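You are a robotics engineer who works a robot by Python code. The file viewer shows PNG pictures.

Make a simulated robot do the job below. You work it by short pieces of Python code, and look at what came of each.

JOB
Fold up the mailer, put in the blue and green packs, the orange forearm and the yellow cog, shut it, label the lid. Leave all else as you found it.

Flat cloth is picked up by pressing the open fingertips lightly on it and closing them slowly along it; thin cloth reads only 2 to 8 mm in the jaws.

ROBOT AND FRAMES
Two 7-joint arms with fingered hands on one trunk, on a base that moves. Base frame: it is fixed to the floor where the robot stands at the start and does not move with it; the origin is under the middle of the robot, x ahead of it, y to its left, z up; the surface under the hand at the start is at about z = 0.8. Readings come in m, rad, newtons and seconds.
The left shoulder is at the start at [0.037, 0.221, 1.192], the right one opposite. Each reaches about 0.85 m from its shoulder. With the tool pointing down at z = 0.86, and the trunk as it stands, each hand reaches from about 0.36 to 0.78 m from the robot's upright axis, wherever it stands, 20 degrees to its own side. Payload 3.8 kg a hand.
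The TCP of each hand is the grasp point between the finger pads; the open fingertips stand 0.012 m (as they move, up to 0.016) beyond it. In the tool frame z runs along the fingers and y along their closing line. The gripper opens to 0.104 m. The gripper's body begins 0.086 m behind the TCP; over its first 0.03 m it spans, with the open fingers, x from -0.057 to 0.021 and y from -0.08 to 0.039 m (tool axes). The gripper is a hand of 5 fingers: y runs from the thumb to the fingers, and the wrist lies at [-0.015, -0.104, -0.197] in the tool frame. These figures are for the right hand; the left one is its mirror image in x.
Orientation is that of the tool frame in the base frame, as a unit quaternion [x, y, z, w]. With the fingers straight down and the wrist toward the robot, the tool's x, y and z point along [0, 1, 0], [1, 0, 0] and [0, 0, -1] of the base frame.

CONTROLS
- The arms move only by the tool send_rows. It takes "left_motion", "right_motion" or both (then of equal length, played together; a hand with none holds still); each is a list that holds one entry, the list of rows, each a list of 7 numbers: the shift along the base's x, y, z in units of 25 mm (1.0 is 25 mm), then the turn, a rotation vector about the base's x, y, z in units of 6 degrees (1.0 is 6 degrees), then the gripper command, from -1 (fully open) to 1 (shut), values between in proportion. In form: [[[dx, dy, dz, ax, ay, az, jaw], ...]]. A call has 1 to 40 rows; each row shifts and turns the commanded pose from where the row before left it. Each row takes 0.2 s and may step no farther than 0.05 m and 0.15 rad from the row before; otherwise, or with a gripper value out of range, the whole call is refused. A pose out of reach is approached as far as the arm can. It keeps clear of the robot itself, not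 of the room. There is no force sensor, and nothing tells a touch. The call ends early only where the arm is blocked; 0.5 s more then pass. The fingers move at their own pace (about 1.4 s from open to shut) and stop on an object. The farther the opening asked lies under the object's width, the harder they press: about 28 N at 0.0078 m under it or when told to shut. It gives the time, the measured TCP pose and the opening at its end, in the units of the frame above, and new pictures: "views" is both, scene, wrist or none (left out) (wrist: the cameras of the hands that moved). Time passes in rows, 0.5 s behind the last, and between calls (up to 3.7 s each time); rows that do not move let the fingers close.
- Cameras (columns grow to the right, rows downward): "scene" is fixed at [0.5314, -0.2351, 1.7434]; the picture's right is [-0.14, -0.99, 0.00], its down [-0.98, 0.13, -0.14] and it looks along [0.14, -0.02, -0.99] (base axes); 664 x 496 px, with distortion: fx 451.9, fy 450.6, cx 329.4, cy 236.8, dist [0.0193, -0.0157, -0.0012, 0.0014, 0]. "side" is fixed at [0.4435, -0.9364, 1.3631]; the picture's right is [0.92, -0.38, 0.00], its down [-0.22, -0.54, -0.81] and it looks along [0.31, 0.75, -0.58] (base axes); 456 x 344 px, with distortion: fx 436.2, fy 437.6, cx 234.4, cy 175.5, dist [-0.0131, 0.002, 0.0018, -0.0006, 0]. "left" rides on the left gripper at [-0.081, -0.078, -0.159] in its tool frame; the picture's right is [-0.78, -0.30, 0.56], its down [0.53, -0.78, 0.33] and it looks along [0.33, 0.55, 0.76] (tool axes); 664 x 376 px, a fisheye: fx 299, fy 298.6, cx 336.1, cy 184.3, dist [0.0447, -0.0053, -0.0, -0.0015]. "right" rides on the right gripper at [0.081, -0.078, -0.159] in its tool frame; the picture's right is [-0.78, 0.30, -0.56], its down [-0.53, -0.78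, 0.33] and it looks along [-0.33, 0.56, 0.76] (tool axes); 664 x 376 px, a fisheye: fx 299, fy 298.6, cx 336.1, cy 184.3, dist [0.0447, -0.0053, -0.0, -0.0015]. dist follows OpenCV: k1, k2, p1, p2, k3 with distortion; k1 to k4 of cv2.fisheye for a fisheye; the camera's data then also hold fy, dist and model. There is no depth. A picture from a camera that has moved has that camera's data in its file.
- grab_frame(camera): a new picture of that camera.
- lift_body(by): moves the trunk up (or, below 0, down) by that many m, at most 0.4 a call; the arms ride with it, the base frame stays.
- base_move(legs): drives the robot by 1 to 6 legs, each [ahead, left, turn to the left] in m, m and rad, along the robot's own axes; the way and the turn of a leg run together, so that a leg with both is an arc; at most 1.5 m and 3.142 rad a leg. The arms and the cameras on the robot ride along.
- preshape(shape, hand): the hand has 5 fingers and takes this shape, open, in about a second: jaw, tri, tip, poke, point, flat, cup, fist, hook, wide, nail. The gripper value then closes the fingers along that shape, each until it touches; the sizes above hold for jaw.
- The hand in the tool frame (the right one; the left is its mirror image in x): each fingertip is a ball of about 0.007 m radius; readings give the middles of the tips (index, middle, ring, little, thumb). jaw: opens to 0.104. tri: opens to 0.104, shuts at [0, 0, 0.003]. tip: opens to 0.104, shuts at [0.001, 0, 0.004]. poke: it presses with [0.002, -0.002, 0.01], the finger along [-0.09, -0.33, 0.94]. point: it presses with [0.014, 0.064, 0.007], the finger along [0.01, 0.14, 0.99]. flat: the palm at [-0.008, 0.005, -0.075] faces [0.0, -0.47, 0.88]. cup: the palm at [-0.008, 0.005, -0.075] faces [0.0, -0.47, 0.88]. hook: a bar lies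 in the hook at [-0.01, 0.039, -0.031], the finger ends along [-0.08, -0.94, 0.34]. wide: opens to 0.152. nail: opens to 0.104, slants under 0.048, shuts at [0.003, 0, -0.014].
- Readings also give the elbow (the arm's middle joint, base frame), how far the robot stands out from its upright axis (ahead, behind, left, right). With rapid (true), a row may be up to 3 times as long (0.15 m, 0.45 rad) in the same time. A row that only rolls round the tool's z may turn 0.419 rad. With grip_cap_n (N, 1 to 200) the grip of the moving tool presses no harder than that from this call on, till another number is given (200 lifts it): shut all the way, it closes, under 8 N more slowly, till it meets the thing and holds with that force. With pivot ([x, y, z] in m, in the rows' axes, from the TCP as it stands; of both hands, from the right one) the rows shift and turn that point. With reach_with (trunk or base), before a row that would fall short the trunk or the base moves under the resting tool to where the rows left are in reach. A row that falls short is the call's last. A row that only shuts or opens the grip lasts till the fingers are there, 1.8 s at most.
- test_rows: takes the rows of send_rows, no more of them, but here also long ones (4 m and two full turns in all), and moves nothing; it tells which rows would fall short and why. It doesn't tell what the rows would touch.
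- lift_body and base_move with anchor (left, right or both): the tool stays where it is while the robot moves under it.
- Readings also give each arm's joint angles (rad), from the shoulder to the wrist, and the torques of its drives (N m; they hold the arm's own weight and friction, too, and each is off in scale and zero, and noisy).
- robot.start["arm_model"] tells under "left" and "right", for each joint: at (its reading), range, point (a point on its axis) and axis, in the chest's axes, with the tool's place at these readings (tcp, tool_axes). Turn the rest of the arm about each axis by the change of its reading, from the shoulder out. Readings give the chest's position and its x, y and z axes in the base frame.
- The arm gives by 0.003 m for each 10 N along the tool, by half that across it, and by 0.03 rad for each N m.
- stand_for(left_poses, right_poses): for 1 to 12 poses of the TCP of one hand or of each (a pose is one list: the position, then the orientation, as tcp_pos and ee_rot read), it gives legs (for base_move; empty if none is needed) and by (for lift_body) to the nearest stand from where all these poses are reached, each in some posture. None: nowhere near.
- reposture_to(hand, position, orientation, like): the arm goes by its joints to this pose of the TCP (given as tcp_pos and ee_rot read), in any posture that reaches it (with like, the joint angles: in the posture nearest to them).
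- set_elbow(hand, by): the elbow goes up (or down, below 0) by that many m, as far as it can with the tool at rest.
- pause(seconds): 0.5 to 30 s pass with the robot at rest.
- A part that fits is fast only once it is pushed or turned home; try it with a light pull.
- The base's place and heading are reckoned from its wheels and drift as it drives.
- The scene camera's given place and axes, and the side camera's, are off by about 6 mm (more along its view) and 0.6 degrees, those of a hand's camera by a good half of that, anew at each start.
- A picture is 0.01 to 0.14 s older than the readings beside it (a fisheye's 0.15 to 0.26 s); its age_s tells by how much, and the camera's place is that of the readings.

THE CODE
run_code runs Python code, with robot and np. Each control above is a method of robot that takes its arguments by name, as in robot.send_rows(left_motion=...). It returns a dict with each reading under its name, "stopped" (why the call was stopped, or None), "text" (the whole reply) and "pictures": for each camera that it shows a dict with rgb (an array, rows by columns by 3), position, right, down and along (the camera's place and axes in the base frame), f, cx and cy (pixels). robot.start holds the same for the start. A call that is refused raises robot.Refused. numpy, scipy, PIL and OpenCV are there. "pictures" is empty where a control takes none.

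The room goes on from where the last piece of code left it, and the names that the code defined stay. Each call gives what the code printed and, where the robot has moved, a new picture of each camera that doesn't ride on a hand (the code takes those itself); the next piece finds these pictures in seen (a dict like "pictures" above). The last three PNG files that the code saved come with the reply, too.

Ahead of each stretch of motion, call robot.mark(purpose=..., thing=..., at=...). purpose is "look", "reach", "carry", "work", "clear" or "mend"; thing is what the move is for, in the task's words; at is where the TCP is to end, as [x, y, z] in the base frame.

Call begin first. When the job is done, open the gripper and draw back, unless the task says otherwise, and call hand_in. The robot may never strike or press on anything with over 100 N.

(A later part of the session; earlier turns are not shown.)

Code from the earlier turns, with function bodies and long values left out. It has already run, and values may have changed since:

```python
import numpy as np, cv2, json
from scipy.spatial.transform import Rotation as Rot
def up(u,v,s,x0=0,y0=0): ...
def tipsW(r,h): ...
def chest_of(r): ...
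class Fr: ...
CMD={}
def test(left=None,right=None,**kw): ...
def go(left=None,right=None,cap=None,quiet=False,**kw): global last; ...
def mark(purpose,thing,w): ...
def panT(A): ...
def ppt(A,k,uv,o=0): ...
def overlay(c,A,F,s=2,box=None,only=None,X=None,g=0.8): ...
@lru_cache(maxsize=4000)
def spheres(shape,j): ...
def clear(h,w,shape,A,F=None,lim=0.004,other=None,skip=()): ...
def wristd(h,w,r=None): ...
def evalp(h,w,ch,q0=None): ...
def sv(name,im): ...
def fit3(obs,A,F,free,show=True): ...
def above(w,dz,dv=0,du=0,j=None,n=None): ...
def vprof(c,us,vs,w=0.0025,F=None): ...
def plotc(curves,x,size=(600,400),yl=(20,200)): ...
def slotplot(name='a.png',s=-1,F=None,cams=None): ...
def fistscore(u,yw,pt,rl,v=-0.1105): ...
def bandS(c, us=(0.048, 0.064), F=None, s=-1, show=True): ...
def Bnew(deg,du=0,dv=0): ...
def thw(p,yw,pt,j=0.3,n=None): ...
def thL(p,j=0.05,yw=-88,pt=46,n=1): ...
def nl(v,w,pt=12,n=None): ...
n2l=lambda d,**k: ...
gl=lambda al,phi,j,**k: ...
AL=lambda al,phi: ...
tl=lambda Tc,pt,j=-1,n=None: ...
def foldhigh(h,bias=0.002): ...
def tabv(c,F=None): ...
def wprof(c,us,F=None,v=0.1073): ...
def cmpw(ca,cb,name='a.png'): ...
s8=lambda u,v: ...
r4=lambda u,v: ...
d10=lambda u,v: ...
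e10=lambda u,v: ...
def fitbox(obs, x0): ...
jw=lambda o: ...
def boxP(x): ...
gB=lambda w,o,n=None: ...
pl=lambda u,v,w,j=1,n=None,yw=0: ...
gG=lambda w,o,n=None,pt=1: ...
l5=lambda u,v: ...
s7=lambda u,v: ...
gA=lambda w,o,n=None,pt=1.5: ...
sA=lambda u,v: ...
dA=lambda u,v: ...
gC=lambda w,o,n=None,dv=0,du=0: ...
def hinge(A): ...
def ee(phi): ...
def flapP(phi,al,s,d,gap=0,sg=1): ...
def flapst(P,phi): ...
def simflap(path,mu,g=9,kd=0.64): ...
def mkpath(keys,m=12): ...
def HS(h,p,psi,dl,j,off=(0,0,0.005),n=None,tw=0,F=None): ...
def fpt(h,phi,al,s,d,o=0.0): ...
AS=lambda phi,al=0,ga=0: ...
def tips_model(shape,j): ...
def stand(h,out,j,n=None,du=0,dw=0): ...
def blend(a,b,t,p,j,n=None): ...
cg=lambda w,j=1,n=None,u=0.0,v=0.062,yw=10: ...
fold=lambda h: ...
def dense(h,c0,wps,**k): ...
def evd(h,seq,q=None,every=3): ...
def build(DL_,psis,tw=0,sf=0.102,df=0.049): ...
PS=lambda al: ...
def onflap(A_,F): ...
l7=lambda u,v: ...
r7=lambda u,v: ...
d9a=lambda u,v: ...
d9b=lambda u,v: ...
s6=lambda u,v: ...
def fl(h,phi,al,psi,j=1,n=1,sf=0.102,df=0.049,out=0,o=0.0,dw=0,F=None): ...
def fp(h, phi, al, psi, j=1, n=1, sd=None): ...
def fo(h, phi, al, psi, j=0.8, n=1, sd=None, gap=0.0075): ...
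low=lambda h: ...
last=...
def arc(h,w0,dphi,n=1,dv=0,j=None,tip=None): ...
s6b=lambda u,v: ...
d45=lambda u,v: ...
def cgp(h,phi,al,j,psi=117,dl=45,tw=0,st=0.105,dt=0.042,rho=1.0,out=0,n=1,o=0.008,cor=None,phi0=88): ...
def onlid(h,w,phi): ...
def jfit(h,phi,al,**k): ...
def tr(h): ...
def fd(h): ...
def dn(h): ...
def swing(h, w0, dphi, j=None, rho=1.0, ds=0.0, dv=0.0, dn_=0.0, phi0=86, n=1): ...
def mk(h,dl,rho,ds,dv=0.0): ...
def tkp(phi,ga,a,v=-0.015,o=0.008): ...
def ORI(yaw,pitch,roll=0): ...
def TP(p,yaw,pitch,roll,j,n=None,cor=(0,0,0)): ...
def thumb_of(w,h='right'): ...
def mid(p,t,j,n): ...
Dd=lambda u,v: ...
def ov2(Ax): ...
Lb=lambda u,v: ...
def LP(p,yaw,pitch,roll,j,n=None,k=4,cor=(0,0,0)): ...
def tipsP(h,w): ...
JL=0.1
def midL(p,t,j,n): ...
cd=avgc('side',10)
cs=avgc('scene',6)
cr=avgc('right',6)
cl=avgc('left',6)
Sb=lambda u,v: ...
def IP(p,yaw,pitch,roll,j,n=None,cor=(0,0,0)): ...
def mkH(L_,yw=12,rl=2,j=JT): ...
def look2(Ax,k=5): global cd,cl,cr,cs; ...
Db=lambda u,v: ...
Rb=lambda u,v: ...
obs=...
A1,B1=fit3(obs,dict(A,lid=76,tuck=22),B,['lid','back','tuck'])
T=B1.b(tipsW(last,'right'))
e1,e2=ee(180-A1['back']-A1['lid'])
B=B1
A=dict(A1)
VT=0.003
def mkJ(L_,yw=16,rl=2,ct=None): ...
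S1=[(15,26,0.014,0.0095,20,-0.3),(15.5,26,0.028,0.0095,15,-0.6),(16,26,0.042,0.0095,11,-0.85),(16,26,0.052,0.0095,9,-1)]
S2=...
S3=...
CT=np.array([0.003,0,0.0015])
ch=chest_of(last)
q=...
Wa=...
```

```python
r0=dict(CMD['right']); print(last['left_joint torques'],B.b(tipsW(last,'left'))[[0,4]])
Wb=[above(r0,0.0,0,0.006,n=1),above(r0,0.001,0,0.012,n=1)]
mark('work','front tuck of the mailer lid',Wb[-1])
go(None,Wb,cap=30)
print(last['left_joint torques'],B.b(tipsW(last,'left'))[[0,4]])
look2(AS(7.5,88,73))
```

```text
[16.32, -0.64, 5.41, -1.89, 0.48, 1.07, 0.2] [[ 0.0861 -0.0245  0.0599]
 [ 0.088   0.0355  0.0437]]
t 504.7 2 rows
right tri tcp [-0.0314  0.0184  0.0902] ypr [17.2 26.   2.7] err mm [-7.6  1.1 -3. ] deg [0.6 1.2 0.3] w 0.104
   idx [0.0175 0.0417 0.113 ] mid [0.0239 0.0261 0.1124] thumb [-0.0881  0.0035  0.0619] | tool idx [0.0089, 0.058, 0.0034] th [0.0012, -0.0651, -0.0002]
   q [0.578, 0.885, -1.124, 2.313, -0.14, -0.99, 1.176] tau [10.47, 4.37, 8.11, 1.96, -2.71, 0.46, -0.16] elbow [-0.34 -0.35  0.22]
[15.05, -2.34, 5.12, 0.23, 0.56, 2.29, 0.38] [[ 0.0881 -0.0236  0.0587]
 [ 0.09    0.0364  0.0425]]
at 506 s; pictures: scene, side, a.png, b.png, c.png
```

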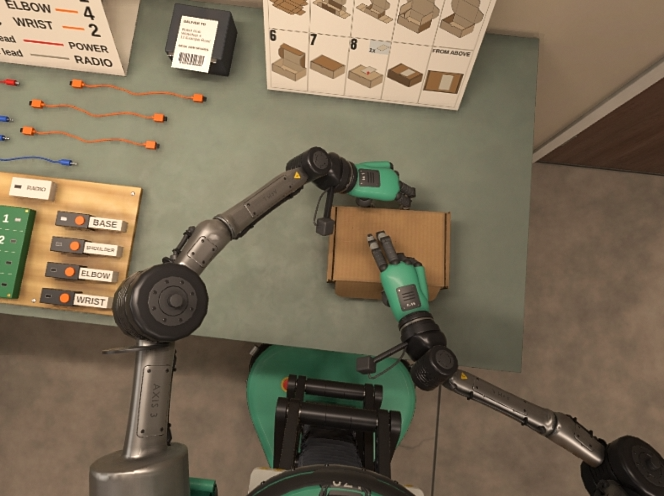

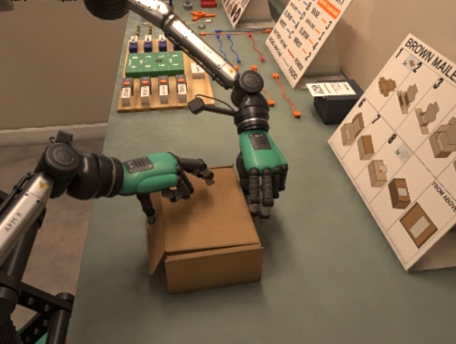

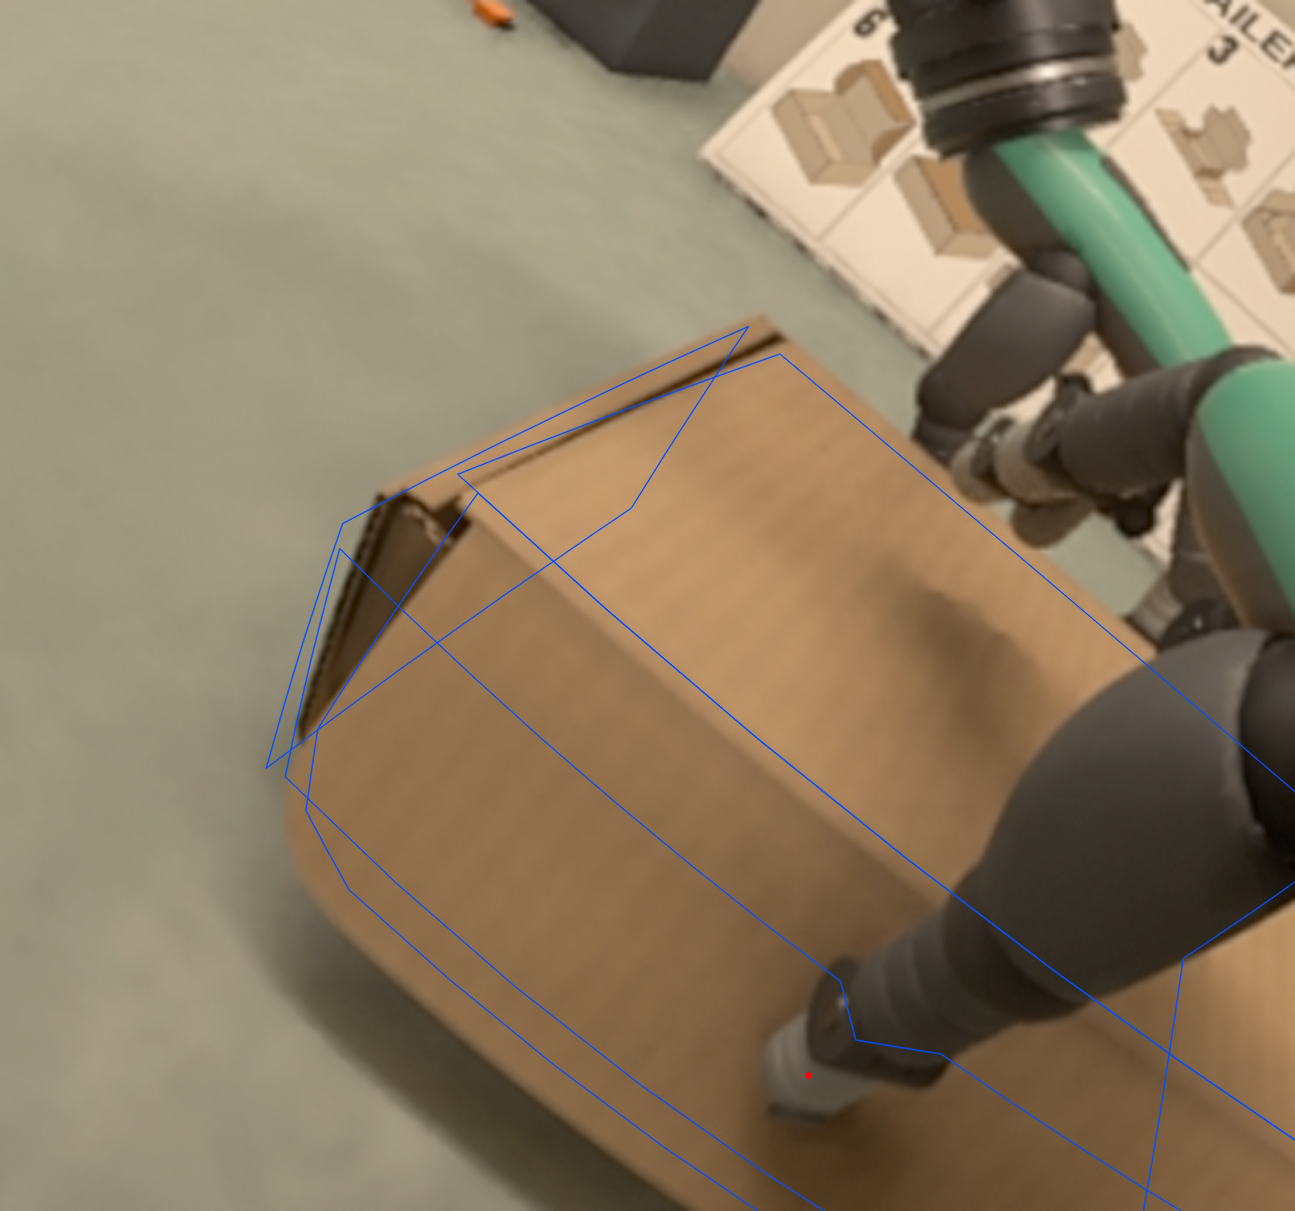

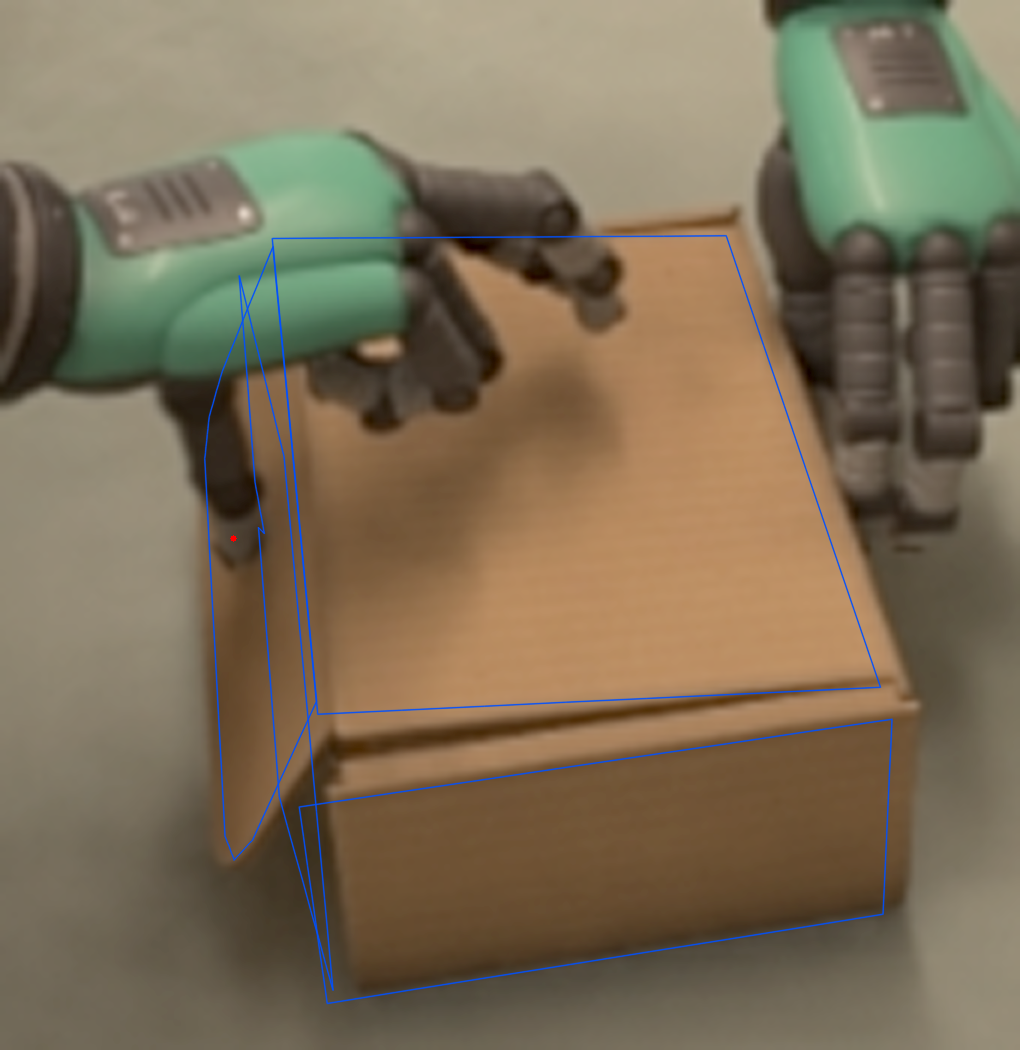

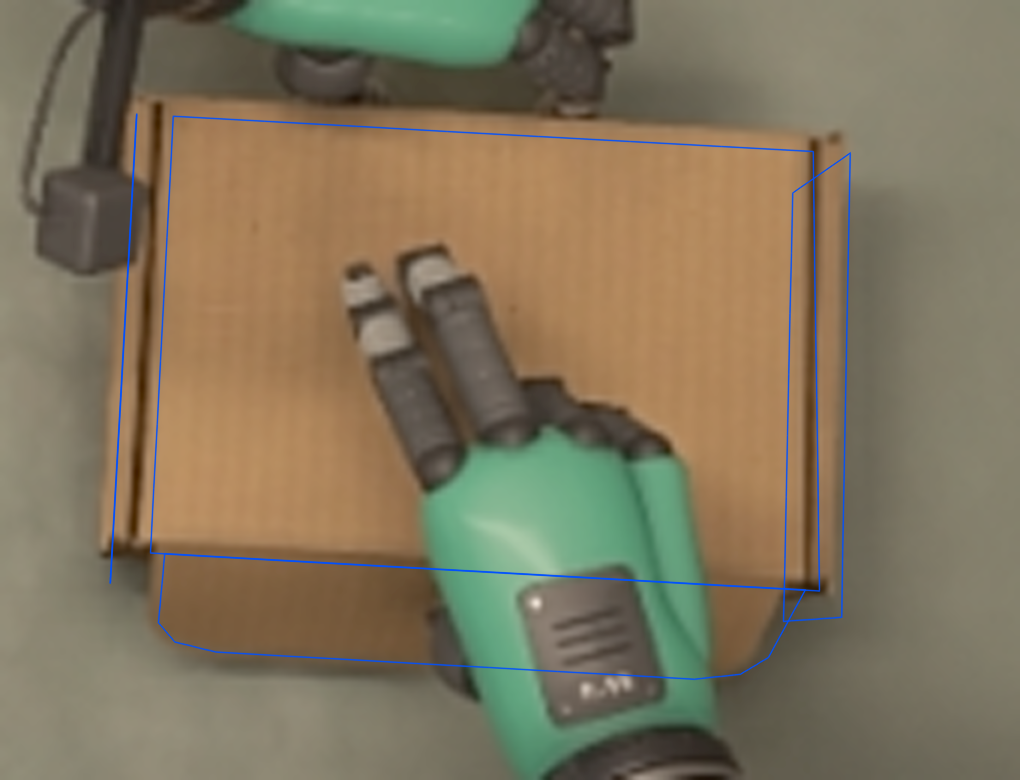

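```python
obs=[(cs,'lid',(0.293,0.1045),Sb(143,545)),(cs,'tuck',(0.363,0.06),Sb(285,660)),
(cs,'oL',(-0.0755,0.191),Sb(101,551)),(cs,'oL',(0.0755,0.191),Sb(130,101)),(cs,'oR',(0.0755,-0.191),Sb(844,136)),(cs,'lid',(0.148,0.1045),Sb(163,97)),(cs,'oR',(-0.0755,-0.191),Sb(832,592)),
(cd,'oR',(0.0755,-0.191),Db(921,711)),(cd,'oR',(0.0755,-0.1165),Db(904,904)),(cd,'oR',(-0.0755,-0.191),Db(330,796)),(cd,'oR',(-0.0755,-0.1165),Db(358,988)),(cd,'lid',(0.293,-0.1045),Db(341,737)),(cd,'tuck',(0.357,-0.094),Db(226,866)),
(cr,'lid',(0.293,0.1045),Rb(455,503)),(cr,'tuck',(0.357,0.094),Rb(286,820)),(cr,'oL',(0.0755,0.191),Rb(764,314)),(cr,'oL',(-0.0755,0.191),Rb(376,497))]
A1,B1=fit3(obs,dict(A,lid=87,tuck=62,pitch=0,h=0),B,['lid','back','tuck','pitch','h'])
print(B.b(np.r_[B1.cen,0.799]), 'phi',180-A1['back']-A1['lid'],hinge(A1))
Tt=panT(A1)['tuck']; th=B1.b(tipsW(last,'right')[4]); print(th,(th-Tt[1])@Tt[0]-[0.293,0,0])
```

```text
cen [ 0.618  -0.3651] yaw -11.03 {'lid': 86.6, 'back': 90.1, 'tuck': 61.8, 'pitch': -0.1, 'h': 0.0012} res [ 0.5 -1.3 -2.6  0.3  1.1 -0.2  0.8 -2.1  0.7 -1.1  1.3 -0.1  1.   0.2 -0.3 -0.4  0.8 -0.1 -0.3 -0.2 -0.5  0.6 -0.3 -0.5  0.3  0.9 -0.4 -1.3  0.6  1.7 -1.1
  0.3 -1.  -0.4]
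[0.0079 0.0012 0.    ] phi 3.369906048426614 [0.0736 0.0755]
[-0.096   0.0021  0.0619] [ 0.0327  0.0021 -0.009 ]
at 506 s; pictures: none, as the robot has not moved
```

```python
B=B1; A=dict(A1,pitch=0,h=0); HG=hinge(A)
r0=dict(CMD['right']); ref=tkp(3.4,61.8,0.0327)
def inc(ph,g,a,dp=0,ex=0.0,n=1,r0_=None,ref_=None):
    r=r0_ or r0; d=tkp(ph,g,a)-(ref if ref_ is None else ref_)+np.array([ex,0,0]); th=tips_model('tri',r['j'])[4]
    Rm=B.R@Rot.from_euler('y',-dp,degrees=True).as_matrix()@B.R.T@r['R']
    return dict(p=r['p']+r['R']@th+B.R@d-Rm@th,R=Rm,j=r['j'],n=n,off=th)
Wc=[inc(4.5,70,0.0317,0,0.001),inc(7,77,0.031,0,0.0015),inc(11,82,0.031,-1,0.002),inc(16,85,0.031,-3,0.002)]
for w in Wc: print(thumb_of(w)-thumb_of(r0))
mark('work','front tuck of the mailer lid',Wc[-1])
go(None,Wc,cap=30)
print(last['left_joint torques'],B.b(tipsW(last,'left'))[[0,4]])
look2(AS(16,88,85))
```

```text
[ 0.0047 -0.      0.0009]
[0.0082 0.     0.0063]
[0.0107 0.     0.016 ]
[0.0127 0.     0.029 ]
t 506.9 4 rows
right tri tcp [-0.0259  0.0184  0.1143] ypr [16.8 23.   3.2] err mm [-8.5  2.4 -5.2] deg [ 0.2  1.3 -0.1] w 0.104
   idx [0.0242 0.0417 0.1343] mid [0.0305 0.0261 0.1334] thumb [-0.0839  0.0039  0.0896] | tool idx [0.0089, 0.058, 0.0034] th [0.0015, -0.0647, -0.0004]
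   q [0.693, 0.866, -1.105, 2.313, 0.056, -1.058, 1.114] tau [13.93, 3.94, 10.86, 0.32, -3.91, 0.74, -0.3] elbow [-0.33 -0.35  0.23]
[13.31, -5.07, 5.35, 3.41, 0.75, 3.85, 0.51] [[ 0.0836 -0.0225  0.0608]
 [ 0.0834  0.0389  0.0445]]
at 507 s; pictures: scene, side, a.png, b.png, c.png
```

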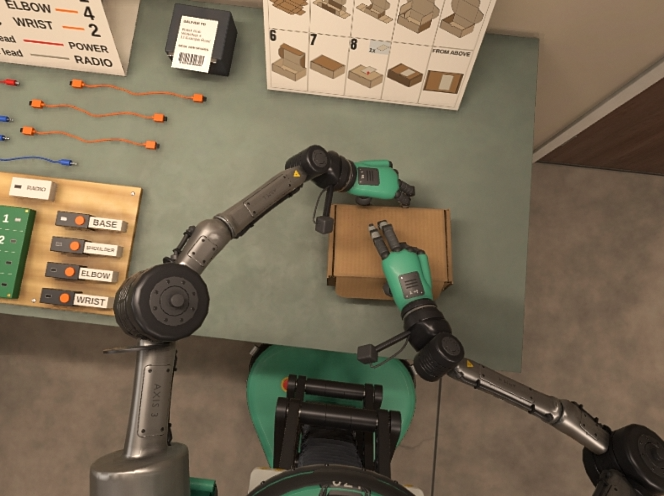

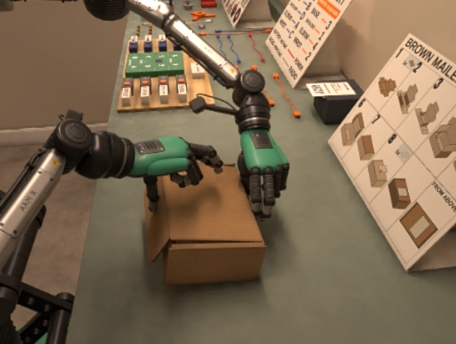

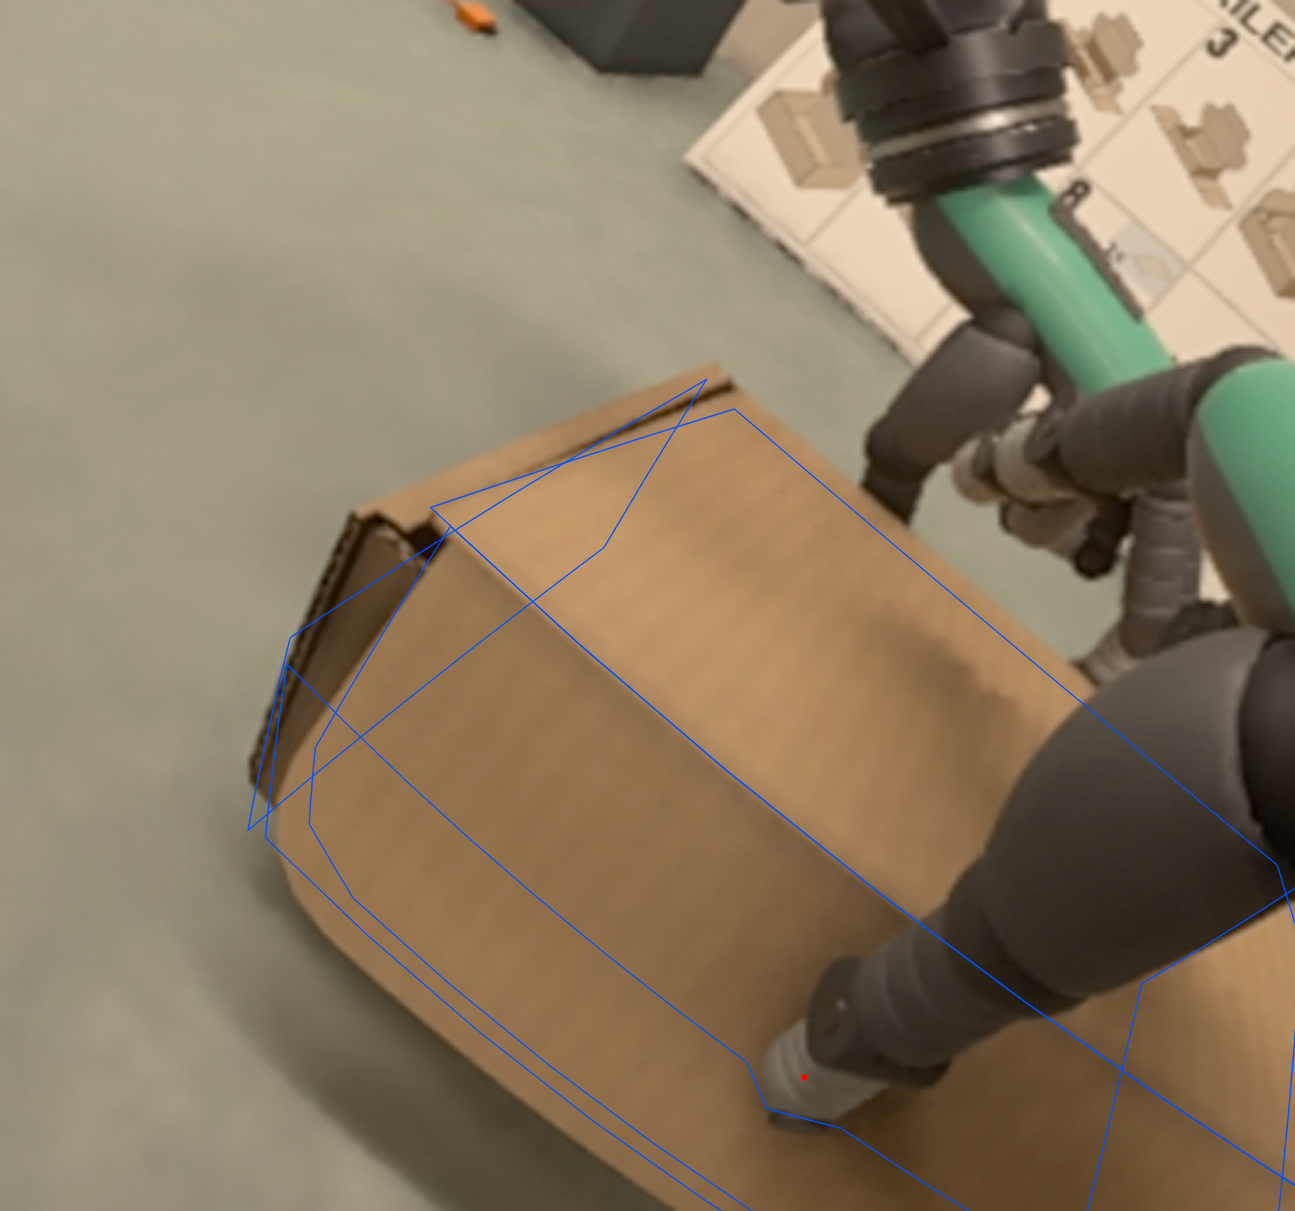

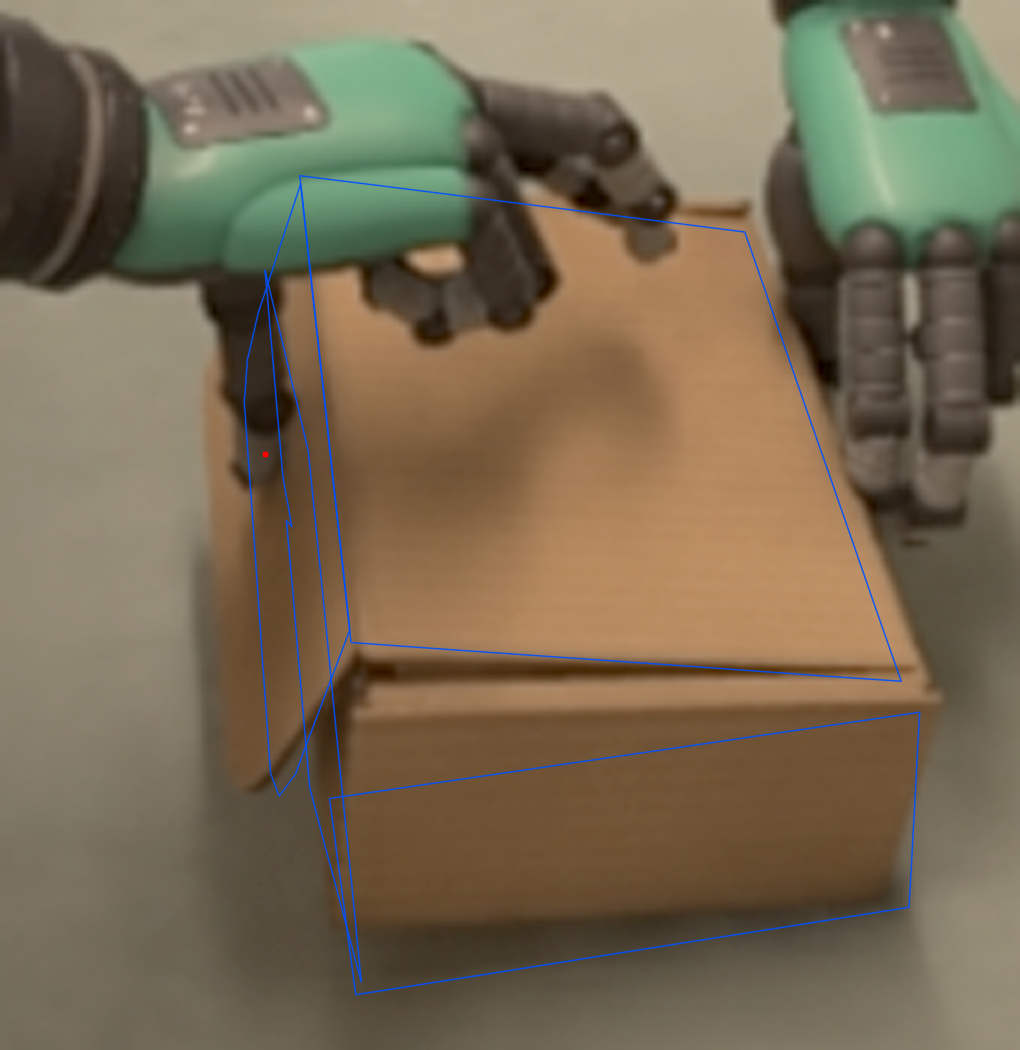

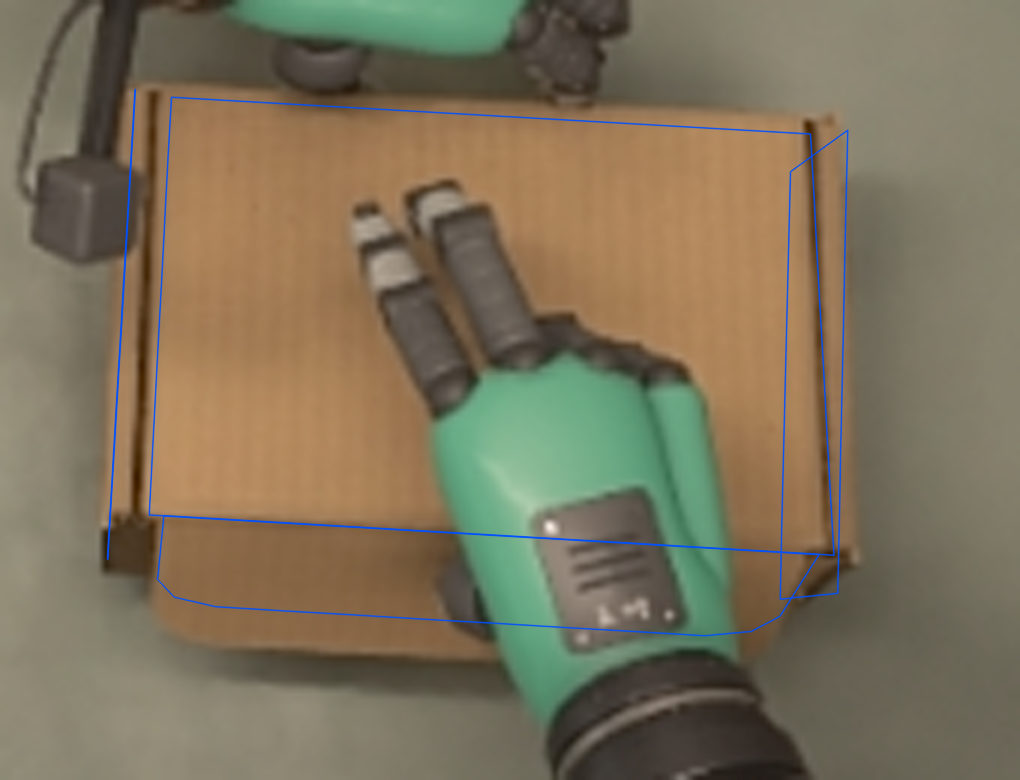

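```python
r1=dict(CMD['right']); Bn=B
Wd=[inc(7,72,0.031,0,0.0),inc(3.4,61.8,0.0327,0,-0.004)]
B=Fr(Bn.cen+Bn.R[:2,:2]@np.array([-0.007,-0.001]),Bn.yaw); HG=np.array([0.075,0.0755])
We=mkJ([(3,50,0.034,0.0088,24,-1),(5,38,0.036,0.0088,20,-1),(13,35,0.040,0.0092,15,-1),(23,35,0.046,0.0095,9,-1),(33,35,0.052,0.010,3,-1),(42,35,0.053,0.010,-3,-1)],ct=np.array([0.004,0,0.002]))
l0=dict(CMD['left']); print(tipsP('left',l0)[[0,4]])
lw=LP((0.0865,0.034,0.068),-82,2,-9,JL,n=1); print(tipsP('left',lw)[[0,4]],clear('left',lw,'tri',AS(40,88,35),lim=0.006),wristd('left',lw))
lm=LP((0.091,0.034,0.052),-82,10,-9,JL,n=2)
Lw=[dict(l0,n=4),lm,above(lw,0,0,0.003,n=2)]
for w in Wd+We: print(thumb_of(w),clear('right',w,'tri',AS(3,88,35),other=(lw,'tri'),skip=('tuck',)))
test(Lw,Wd+We)
```

```text
[[ 0.0845 -0.0249  0.0573]
 [ 0.0854  0.0354  0.042 ]]
[[ 0.0864 -0.0282  0.0695]
 [ 0.0865  0.034   0.068 ]] ['back:thT 4', 'lid:thT 4'] 0.5781888175965547
[-0.0706  0.0026  0.0706] ['front:thT -0', 'lid:thT -5']
[-0.079   0.0026  0.0626] ['front:thT -9', 'lid:thT 2']
[-0.0954  0.003   0.0662] []
[-0.1004  0.003   0.0779] []
[-0.1028  0.003   0.1037] []
[-0.1014  0.003   0.1339] []
[-0.0949  0.003   0.1647] []
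[-0.0801  0.003   0.1909] ['OTHER idxP/cam 9']
8 rows: every row is in reach
left fingertips at the last pose, as now bent (base frame): [[0.692, -0.409, 0.869], [0.709, -0.411, 0.867], [0.736, -0.373, 0.922], [0.749, -0.373, 0.926], [0.703, -0.348, 0.867]]
right fingertips at the last pose, as now bent (base frame): [[0.65, -0.327, 0.982], [0.651, -0.344, 0.981], [0.59, -0.368, 1.043], [0.59, -0.38, 1.049], [0.527, -0.345, 0.993]]
at 507 s; pictures: scene, side
```

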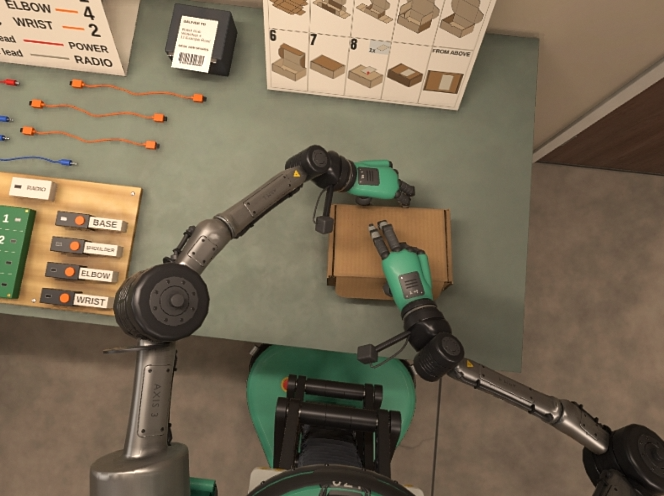

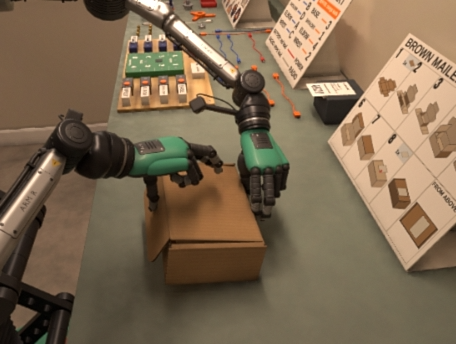

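```python
ct=np.array([0.004,0,0.002])
We=mkJ([(3,50,0.034,0.0088,24,-1),(5,38,0.036,0.0088,20,-1)],16,2,ct)+mkJ([(13,35,0.040,0.0092,15,-1)],14,2,ct)+mkJ([(22,35,0.046,0.0095,9,-1)],11,2,ct)+mkJ([(31,35,0.051,0.010,4,-1)],8,2,ct)+mkJ([(39,35,0.053,0.010,-1,-1)],6,2,ct)
print([clear('right',w,'tri',AS(3,88,35),other=(lw,'tri'),skip=('tuck',)) for w in We[2:]])
mark('mend','front tuck of the mailer lid',We[-1])
go(Lw,Wd+We,cap=30)
look2(AS(39,88,35))
```

```text
[[], [], [], []]
t 509.2 8 rows
left tri tcp [0.0936 0.0026 0.0718] ypr [-82.6   2.2  -9. ] err mm [-0.9 -0.3 -0.8] deg [-0.2 -0.  -0.2] w 0.0471
   idx [ 0.0883 -0.0292  0.0712] mid [ 0.1054 -0.0261  0.0677] thumb [0.0895 0.0332 0.068 ] | tool idx [-0.0091, 0.0308, 0.0033] th [0.0005, -0.031, 0.0026]
   q [1.754, 0.099, -2.295, 0.929, -0.213, 0.789, 1.969] tau [17.72, 1.26, 5.06, -5.05, 0.47, -0.29, 0.04] elbow [-0.12  0.29  0.4 ]
right tri tcp [-0.0275  0.0094  0.183 ] ypr [ 5.8 -1.   2.5] err mm [-1.8  0.2 -1.9] deg [ 0.5  0.1 -0.1] w 0.0974
   idx [0.0292 0.0243 0.179 ] mid [0.0323 0.0078 0.1777] thumb [-0.0868  0.0035  0.183 ] | tool idx [0.0089, 0.058, 0.0034] th [0.0001, -0.0596, 0.001]
   q [0.97, 0.632, -0.932, 2.22, 0.649, -1.686, 1.016] tau [10.68, 1.78, 5.22, 2.26, -0.77, 0.51, -0.04] elbow [-0.24 -0.3   0.25]
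at 511 s; pictures: scene, side, a.png, b.png, c.png
```

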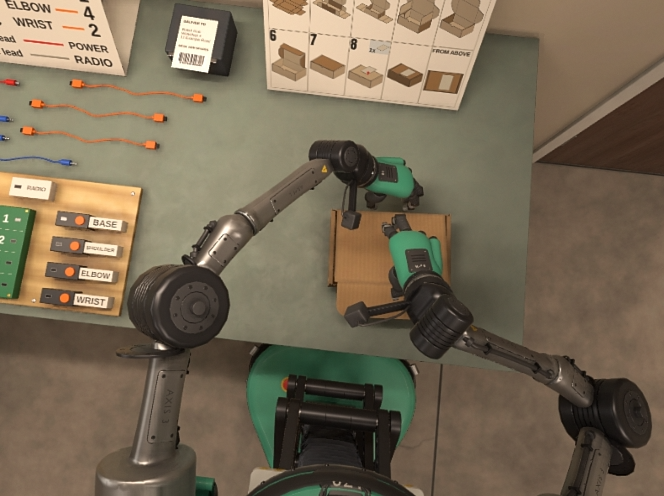

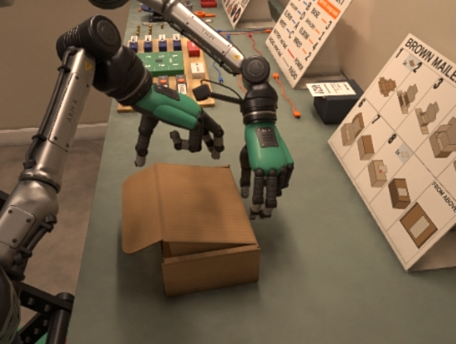

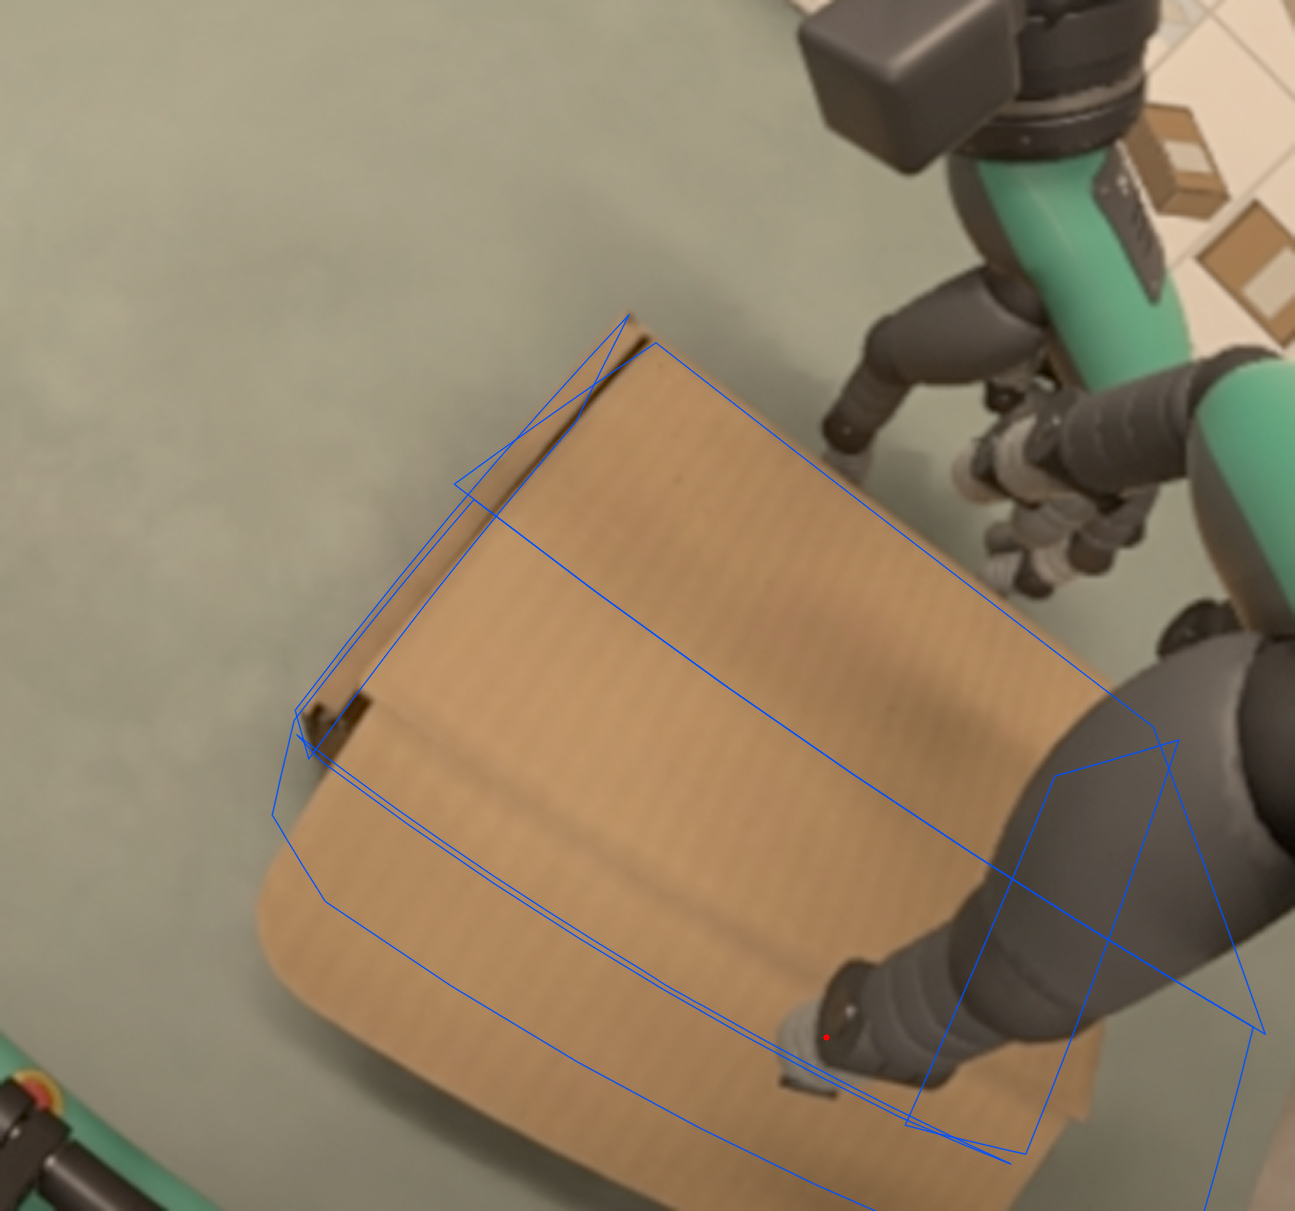

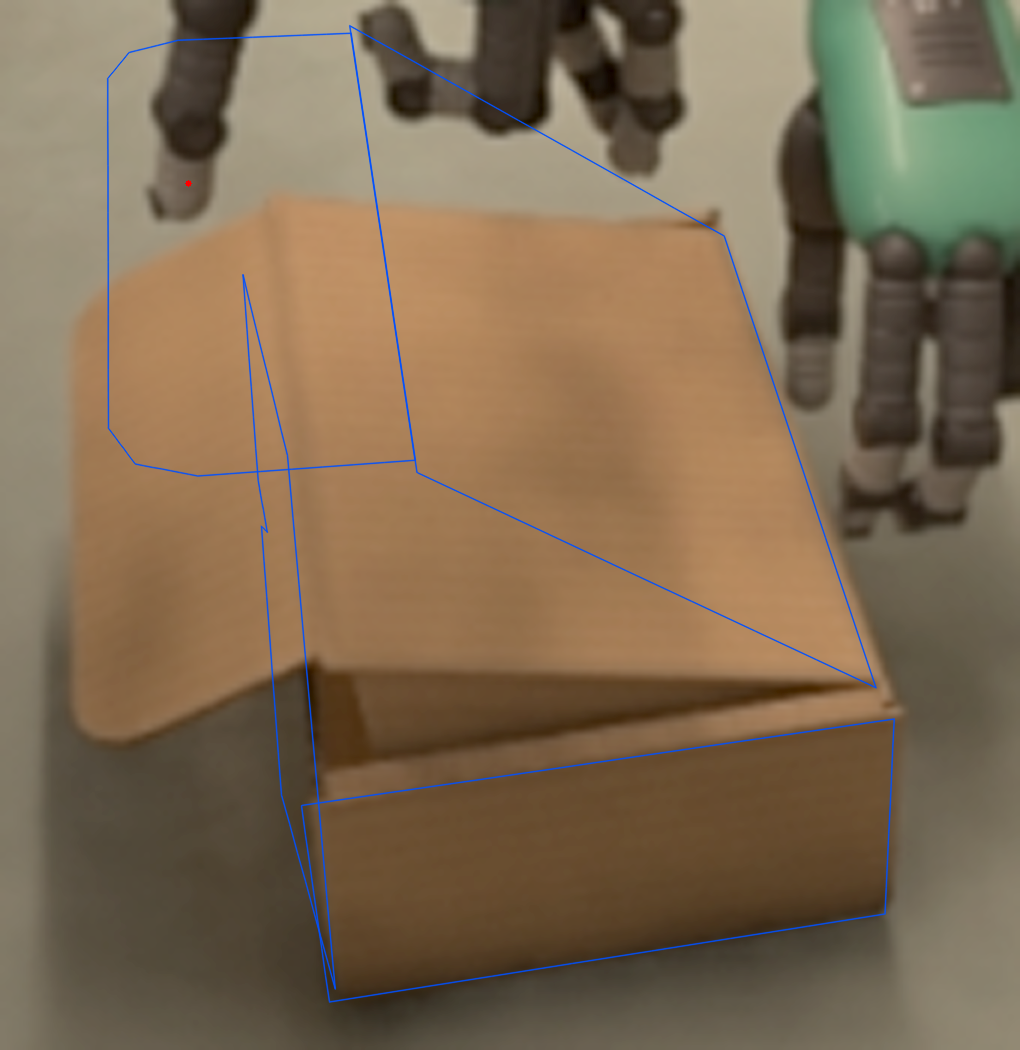

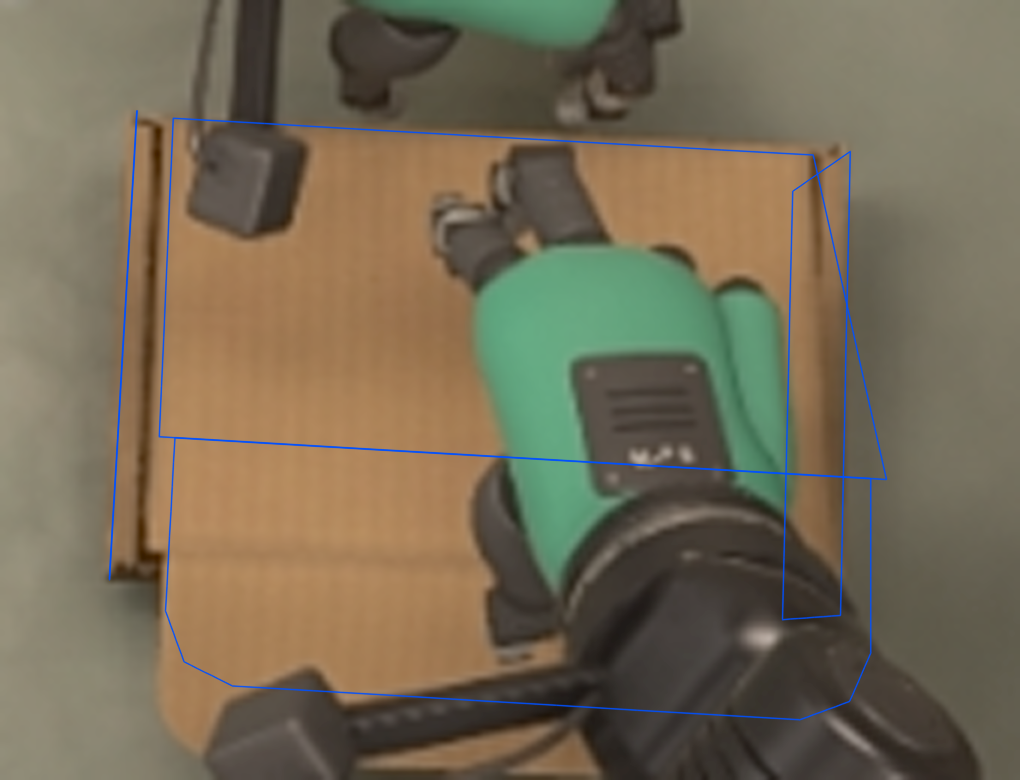

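```python
obs=[(cs,'lid',(0.293,0.1045),Sb(146,547)),
(cs,'oL',(-0.0755,0.191),Sb(108,577)),(cs,'oL',(0.0755,0.191),Sb(129,120)),(cs,'oR',(0.0755,-0.191),Sb(845,148)),(cs,'lid',(0.148,0.1045),Sb(162,118)),
(cd,'oR',(0.0755,-0.191),Db(905,717)),(cd,'oR',(0.0755,-0.1165),Db(893,912)),(cd,'oR',(-0.0755,-0.191),Db(322,800)),(cd,'oR',(-0.0755,-0.1165),Db(342,998)),(cd,'lid',(0.293,-0.1045),Db(326,668)),(cd,'lid',(0.293,0.1045),Db(276,197)),(cd,'tuck',(0.357,-0.094),Db(93,740)),(cd,'tuck',(0.361,0.087),Db(74,318)),
(cr,'lid',(0.293,0.1045),Rb(356,684)),(cr,'lid',(0.293,-0.1045),Rb(1086,1120)),(cr,'tuck',(0.357,0.094),Rb(260,935)),(cr,'oL',(0.0755,0.191),Rb(632,317)),(cr,'oL',(-0.0755,0.191),Rb(301,712))]
A1,B1=fit3(obs,dict(A,lid=76,tuck=38),B,['lid','back','tuck'])
print(B.b(np.r_[B1.cen,0.799]), 'phi',180-A1['back']-A1['lid'],hinge(A1))
print(B1.b(tipsW(last,'left'))[[0,4]],B1.b(B1.w(ppt(A1,'tuck',(0.363,0)))))
sv('a.png',overlay(cr,A1,B1,3,(60,30,430,376),only=['tuck','lid','oL'],g=0.7))
sv('b.png',overlay(cd,A1,B1,6,(110,130,280,305),only=['tuck','lid','oR'],g=0.7))
sv('c.png',overlay(cl,A1,B1,2,None,only=['lid','back'],X=tipsW(last,'left')[[0,4]],g=0.7))
for j in (-0.7,):
    nm,X,r=spheres('jaw',j); print(j,[(n_,np.round(x*1000).astype(int).tolist()) for n_,x,rr in zip(nm,X,r) if n_[-1]=='T'])
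```

```text
cen [ 0.6124 -0.3653] yaw -10.41 {'lid': 75.3, 'back': 90.4, 'tuck': 38.2} res [ 1.2 -0.8  0.8 -1.   1.  -1.8  0.5 -0.9  1.5  0.  -0.3 -0.3  0.1 -0.3 -1.6  1.1 -0.4  0.8  0.4 -0.7 -0.3 -0.7  0.9  0.8  1.1  1.   0.4 -0.6 -0.2 -0.3 -1.8
  1.6 -1.3 -1.2 -0.6 -0.1]
[ 0.0015 -0.0002  0.    ] phi 14.283577942565117 [0.0731 0.0755]
[[ 0.0865 -0.0299  0.0712]
 [ 0.0884  0.0325  0.068 ]] [-0.1314  0.      0.0829]
-0.7 [('idxT', [7, 51, -10]), ('idxT', [7, 51, -3]), ('idxT', [6, 51, 3]), ('midT', [-11, 59, -6]), ('midT', [-11, 55, -1]), ('midT', [-11, 51, 4]), ('ringT', [-28, 57, -12]), ('ringT', [-28, 55, -6]), ('ringT', [-28, 52, 0]), ('litT', [-44, 46, -30]), ('litT', [-43, 48, -24]), ('litT', [-43, 50, -18]), ('thT', [1, -54, -21]), ('thT', [1, -53, -13]), ('thT', [0, -52, -5]), ('thT', [0, -51, 2])]
at 511 s; pictures: a.png, b.png, c.png
```

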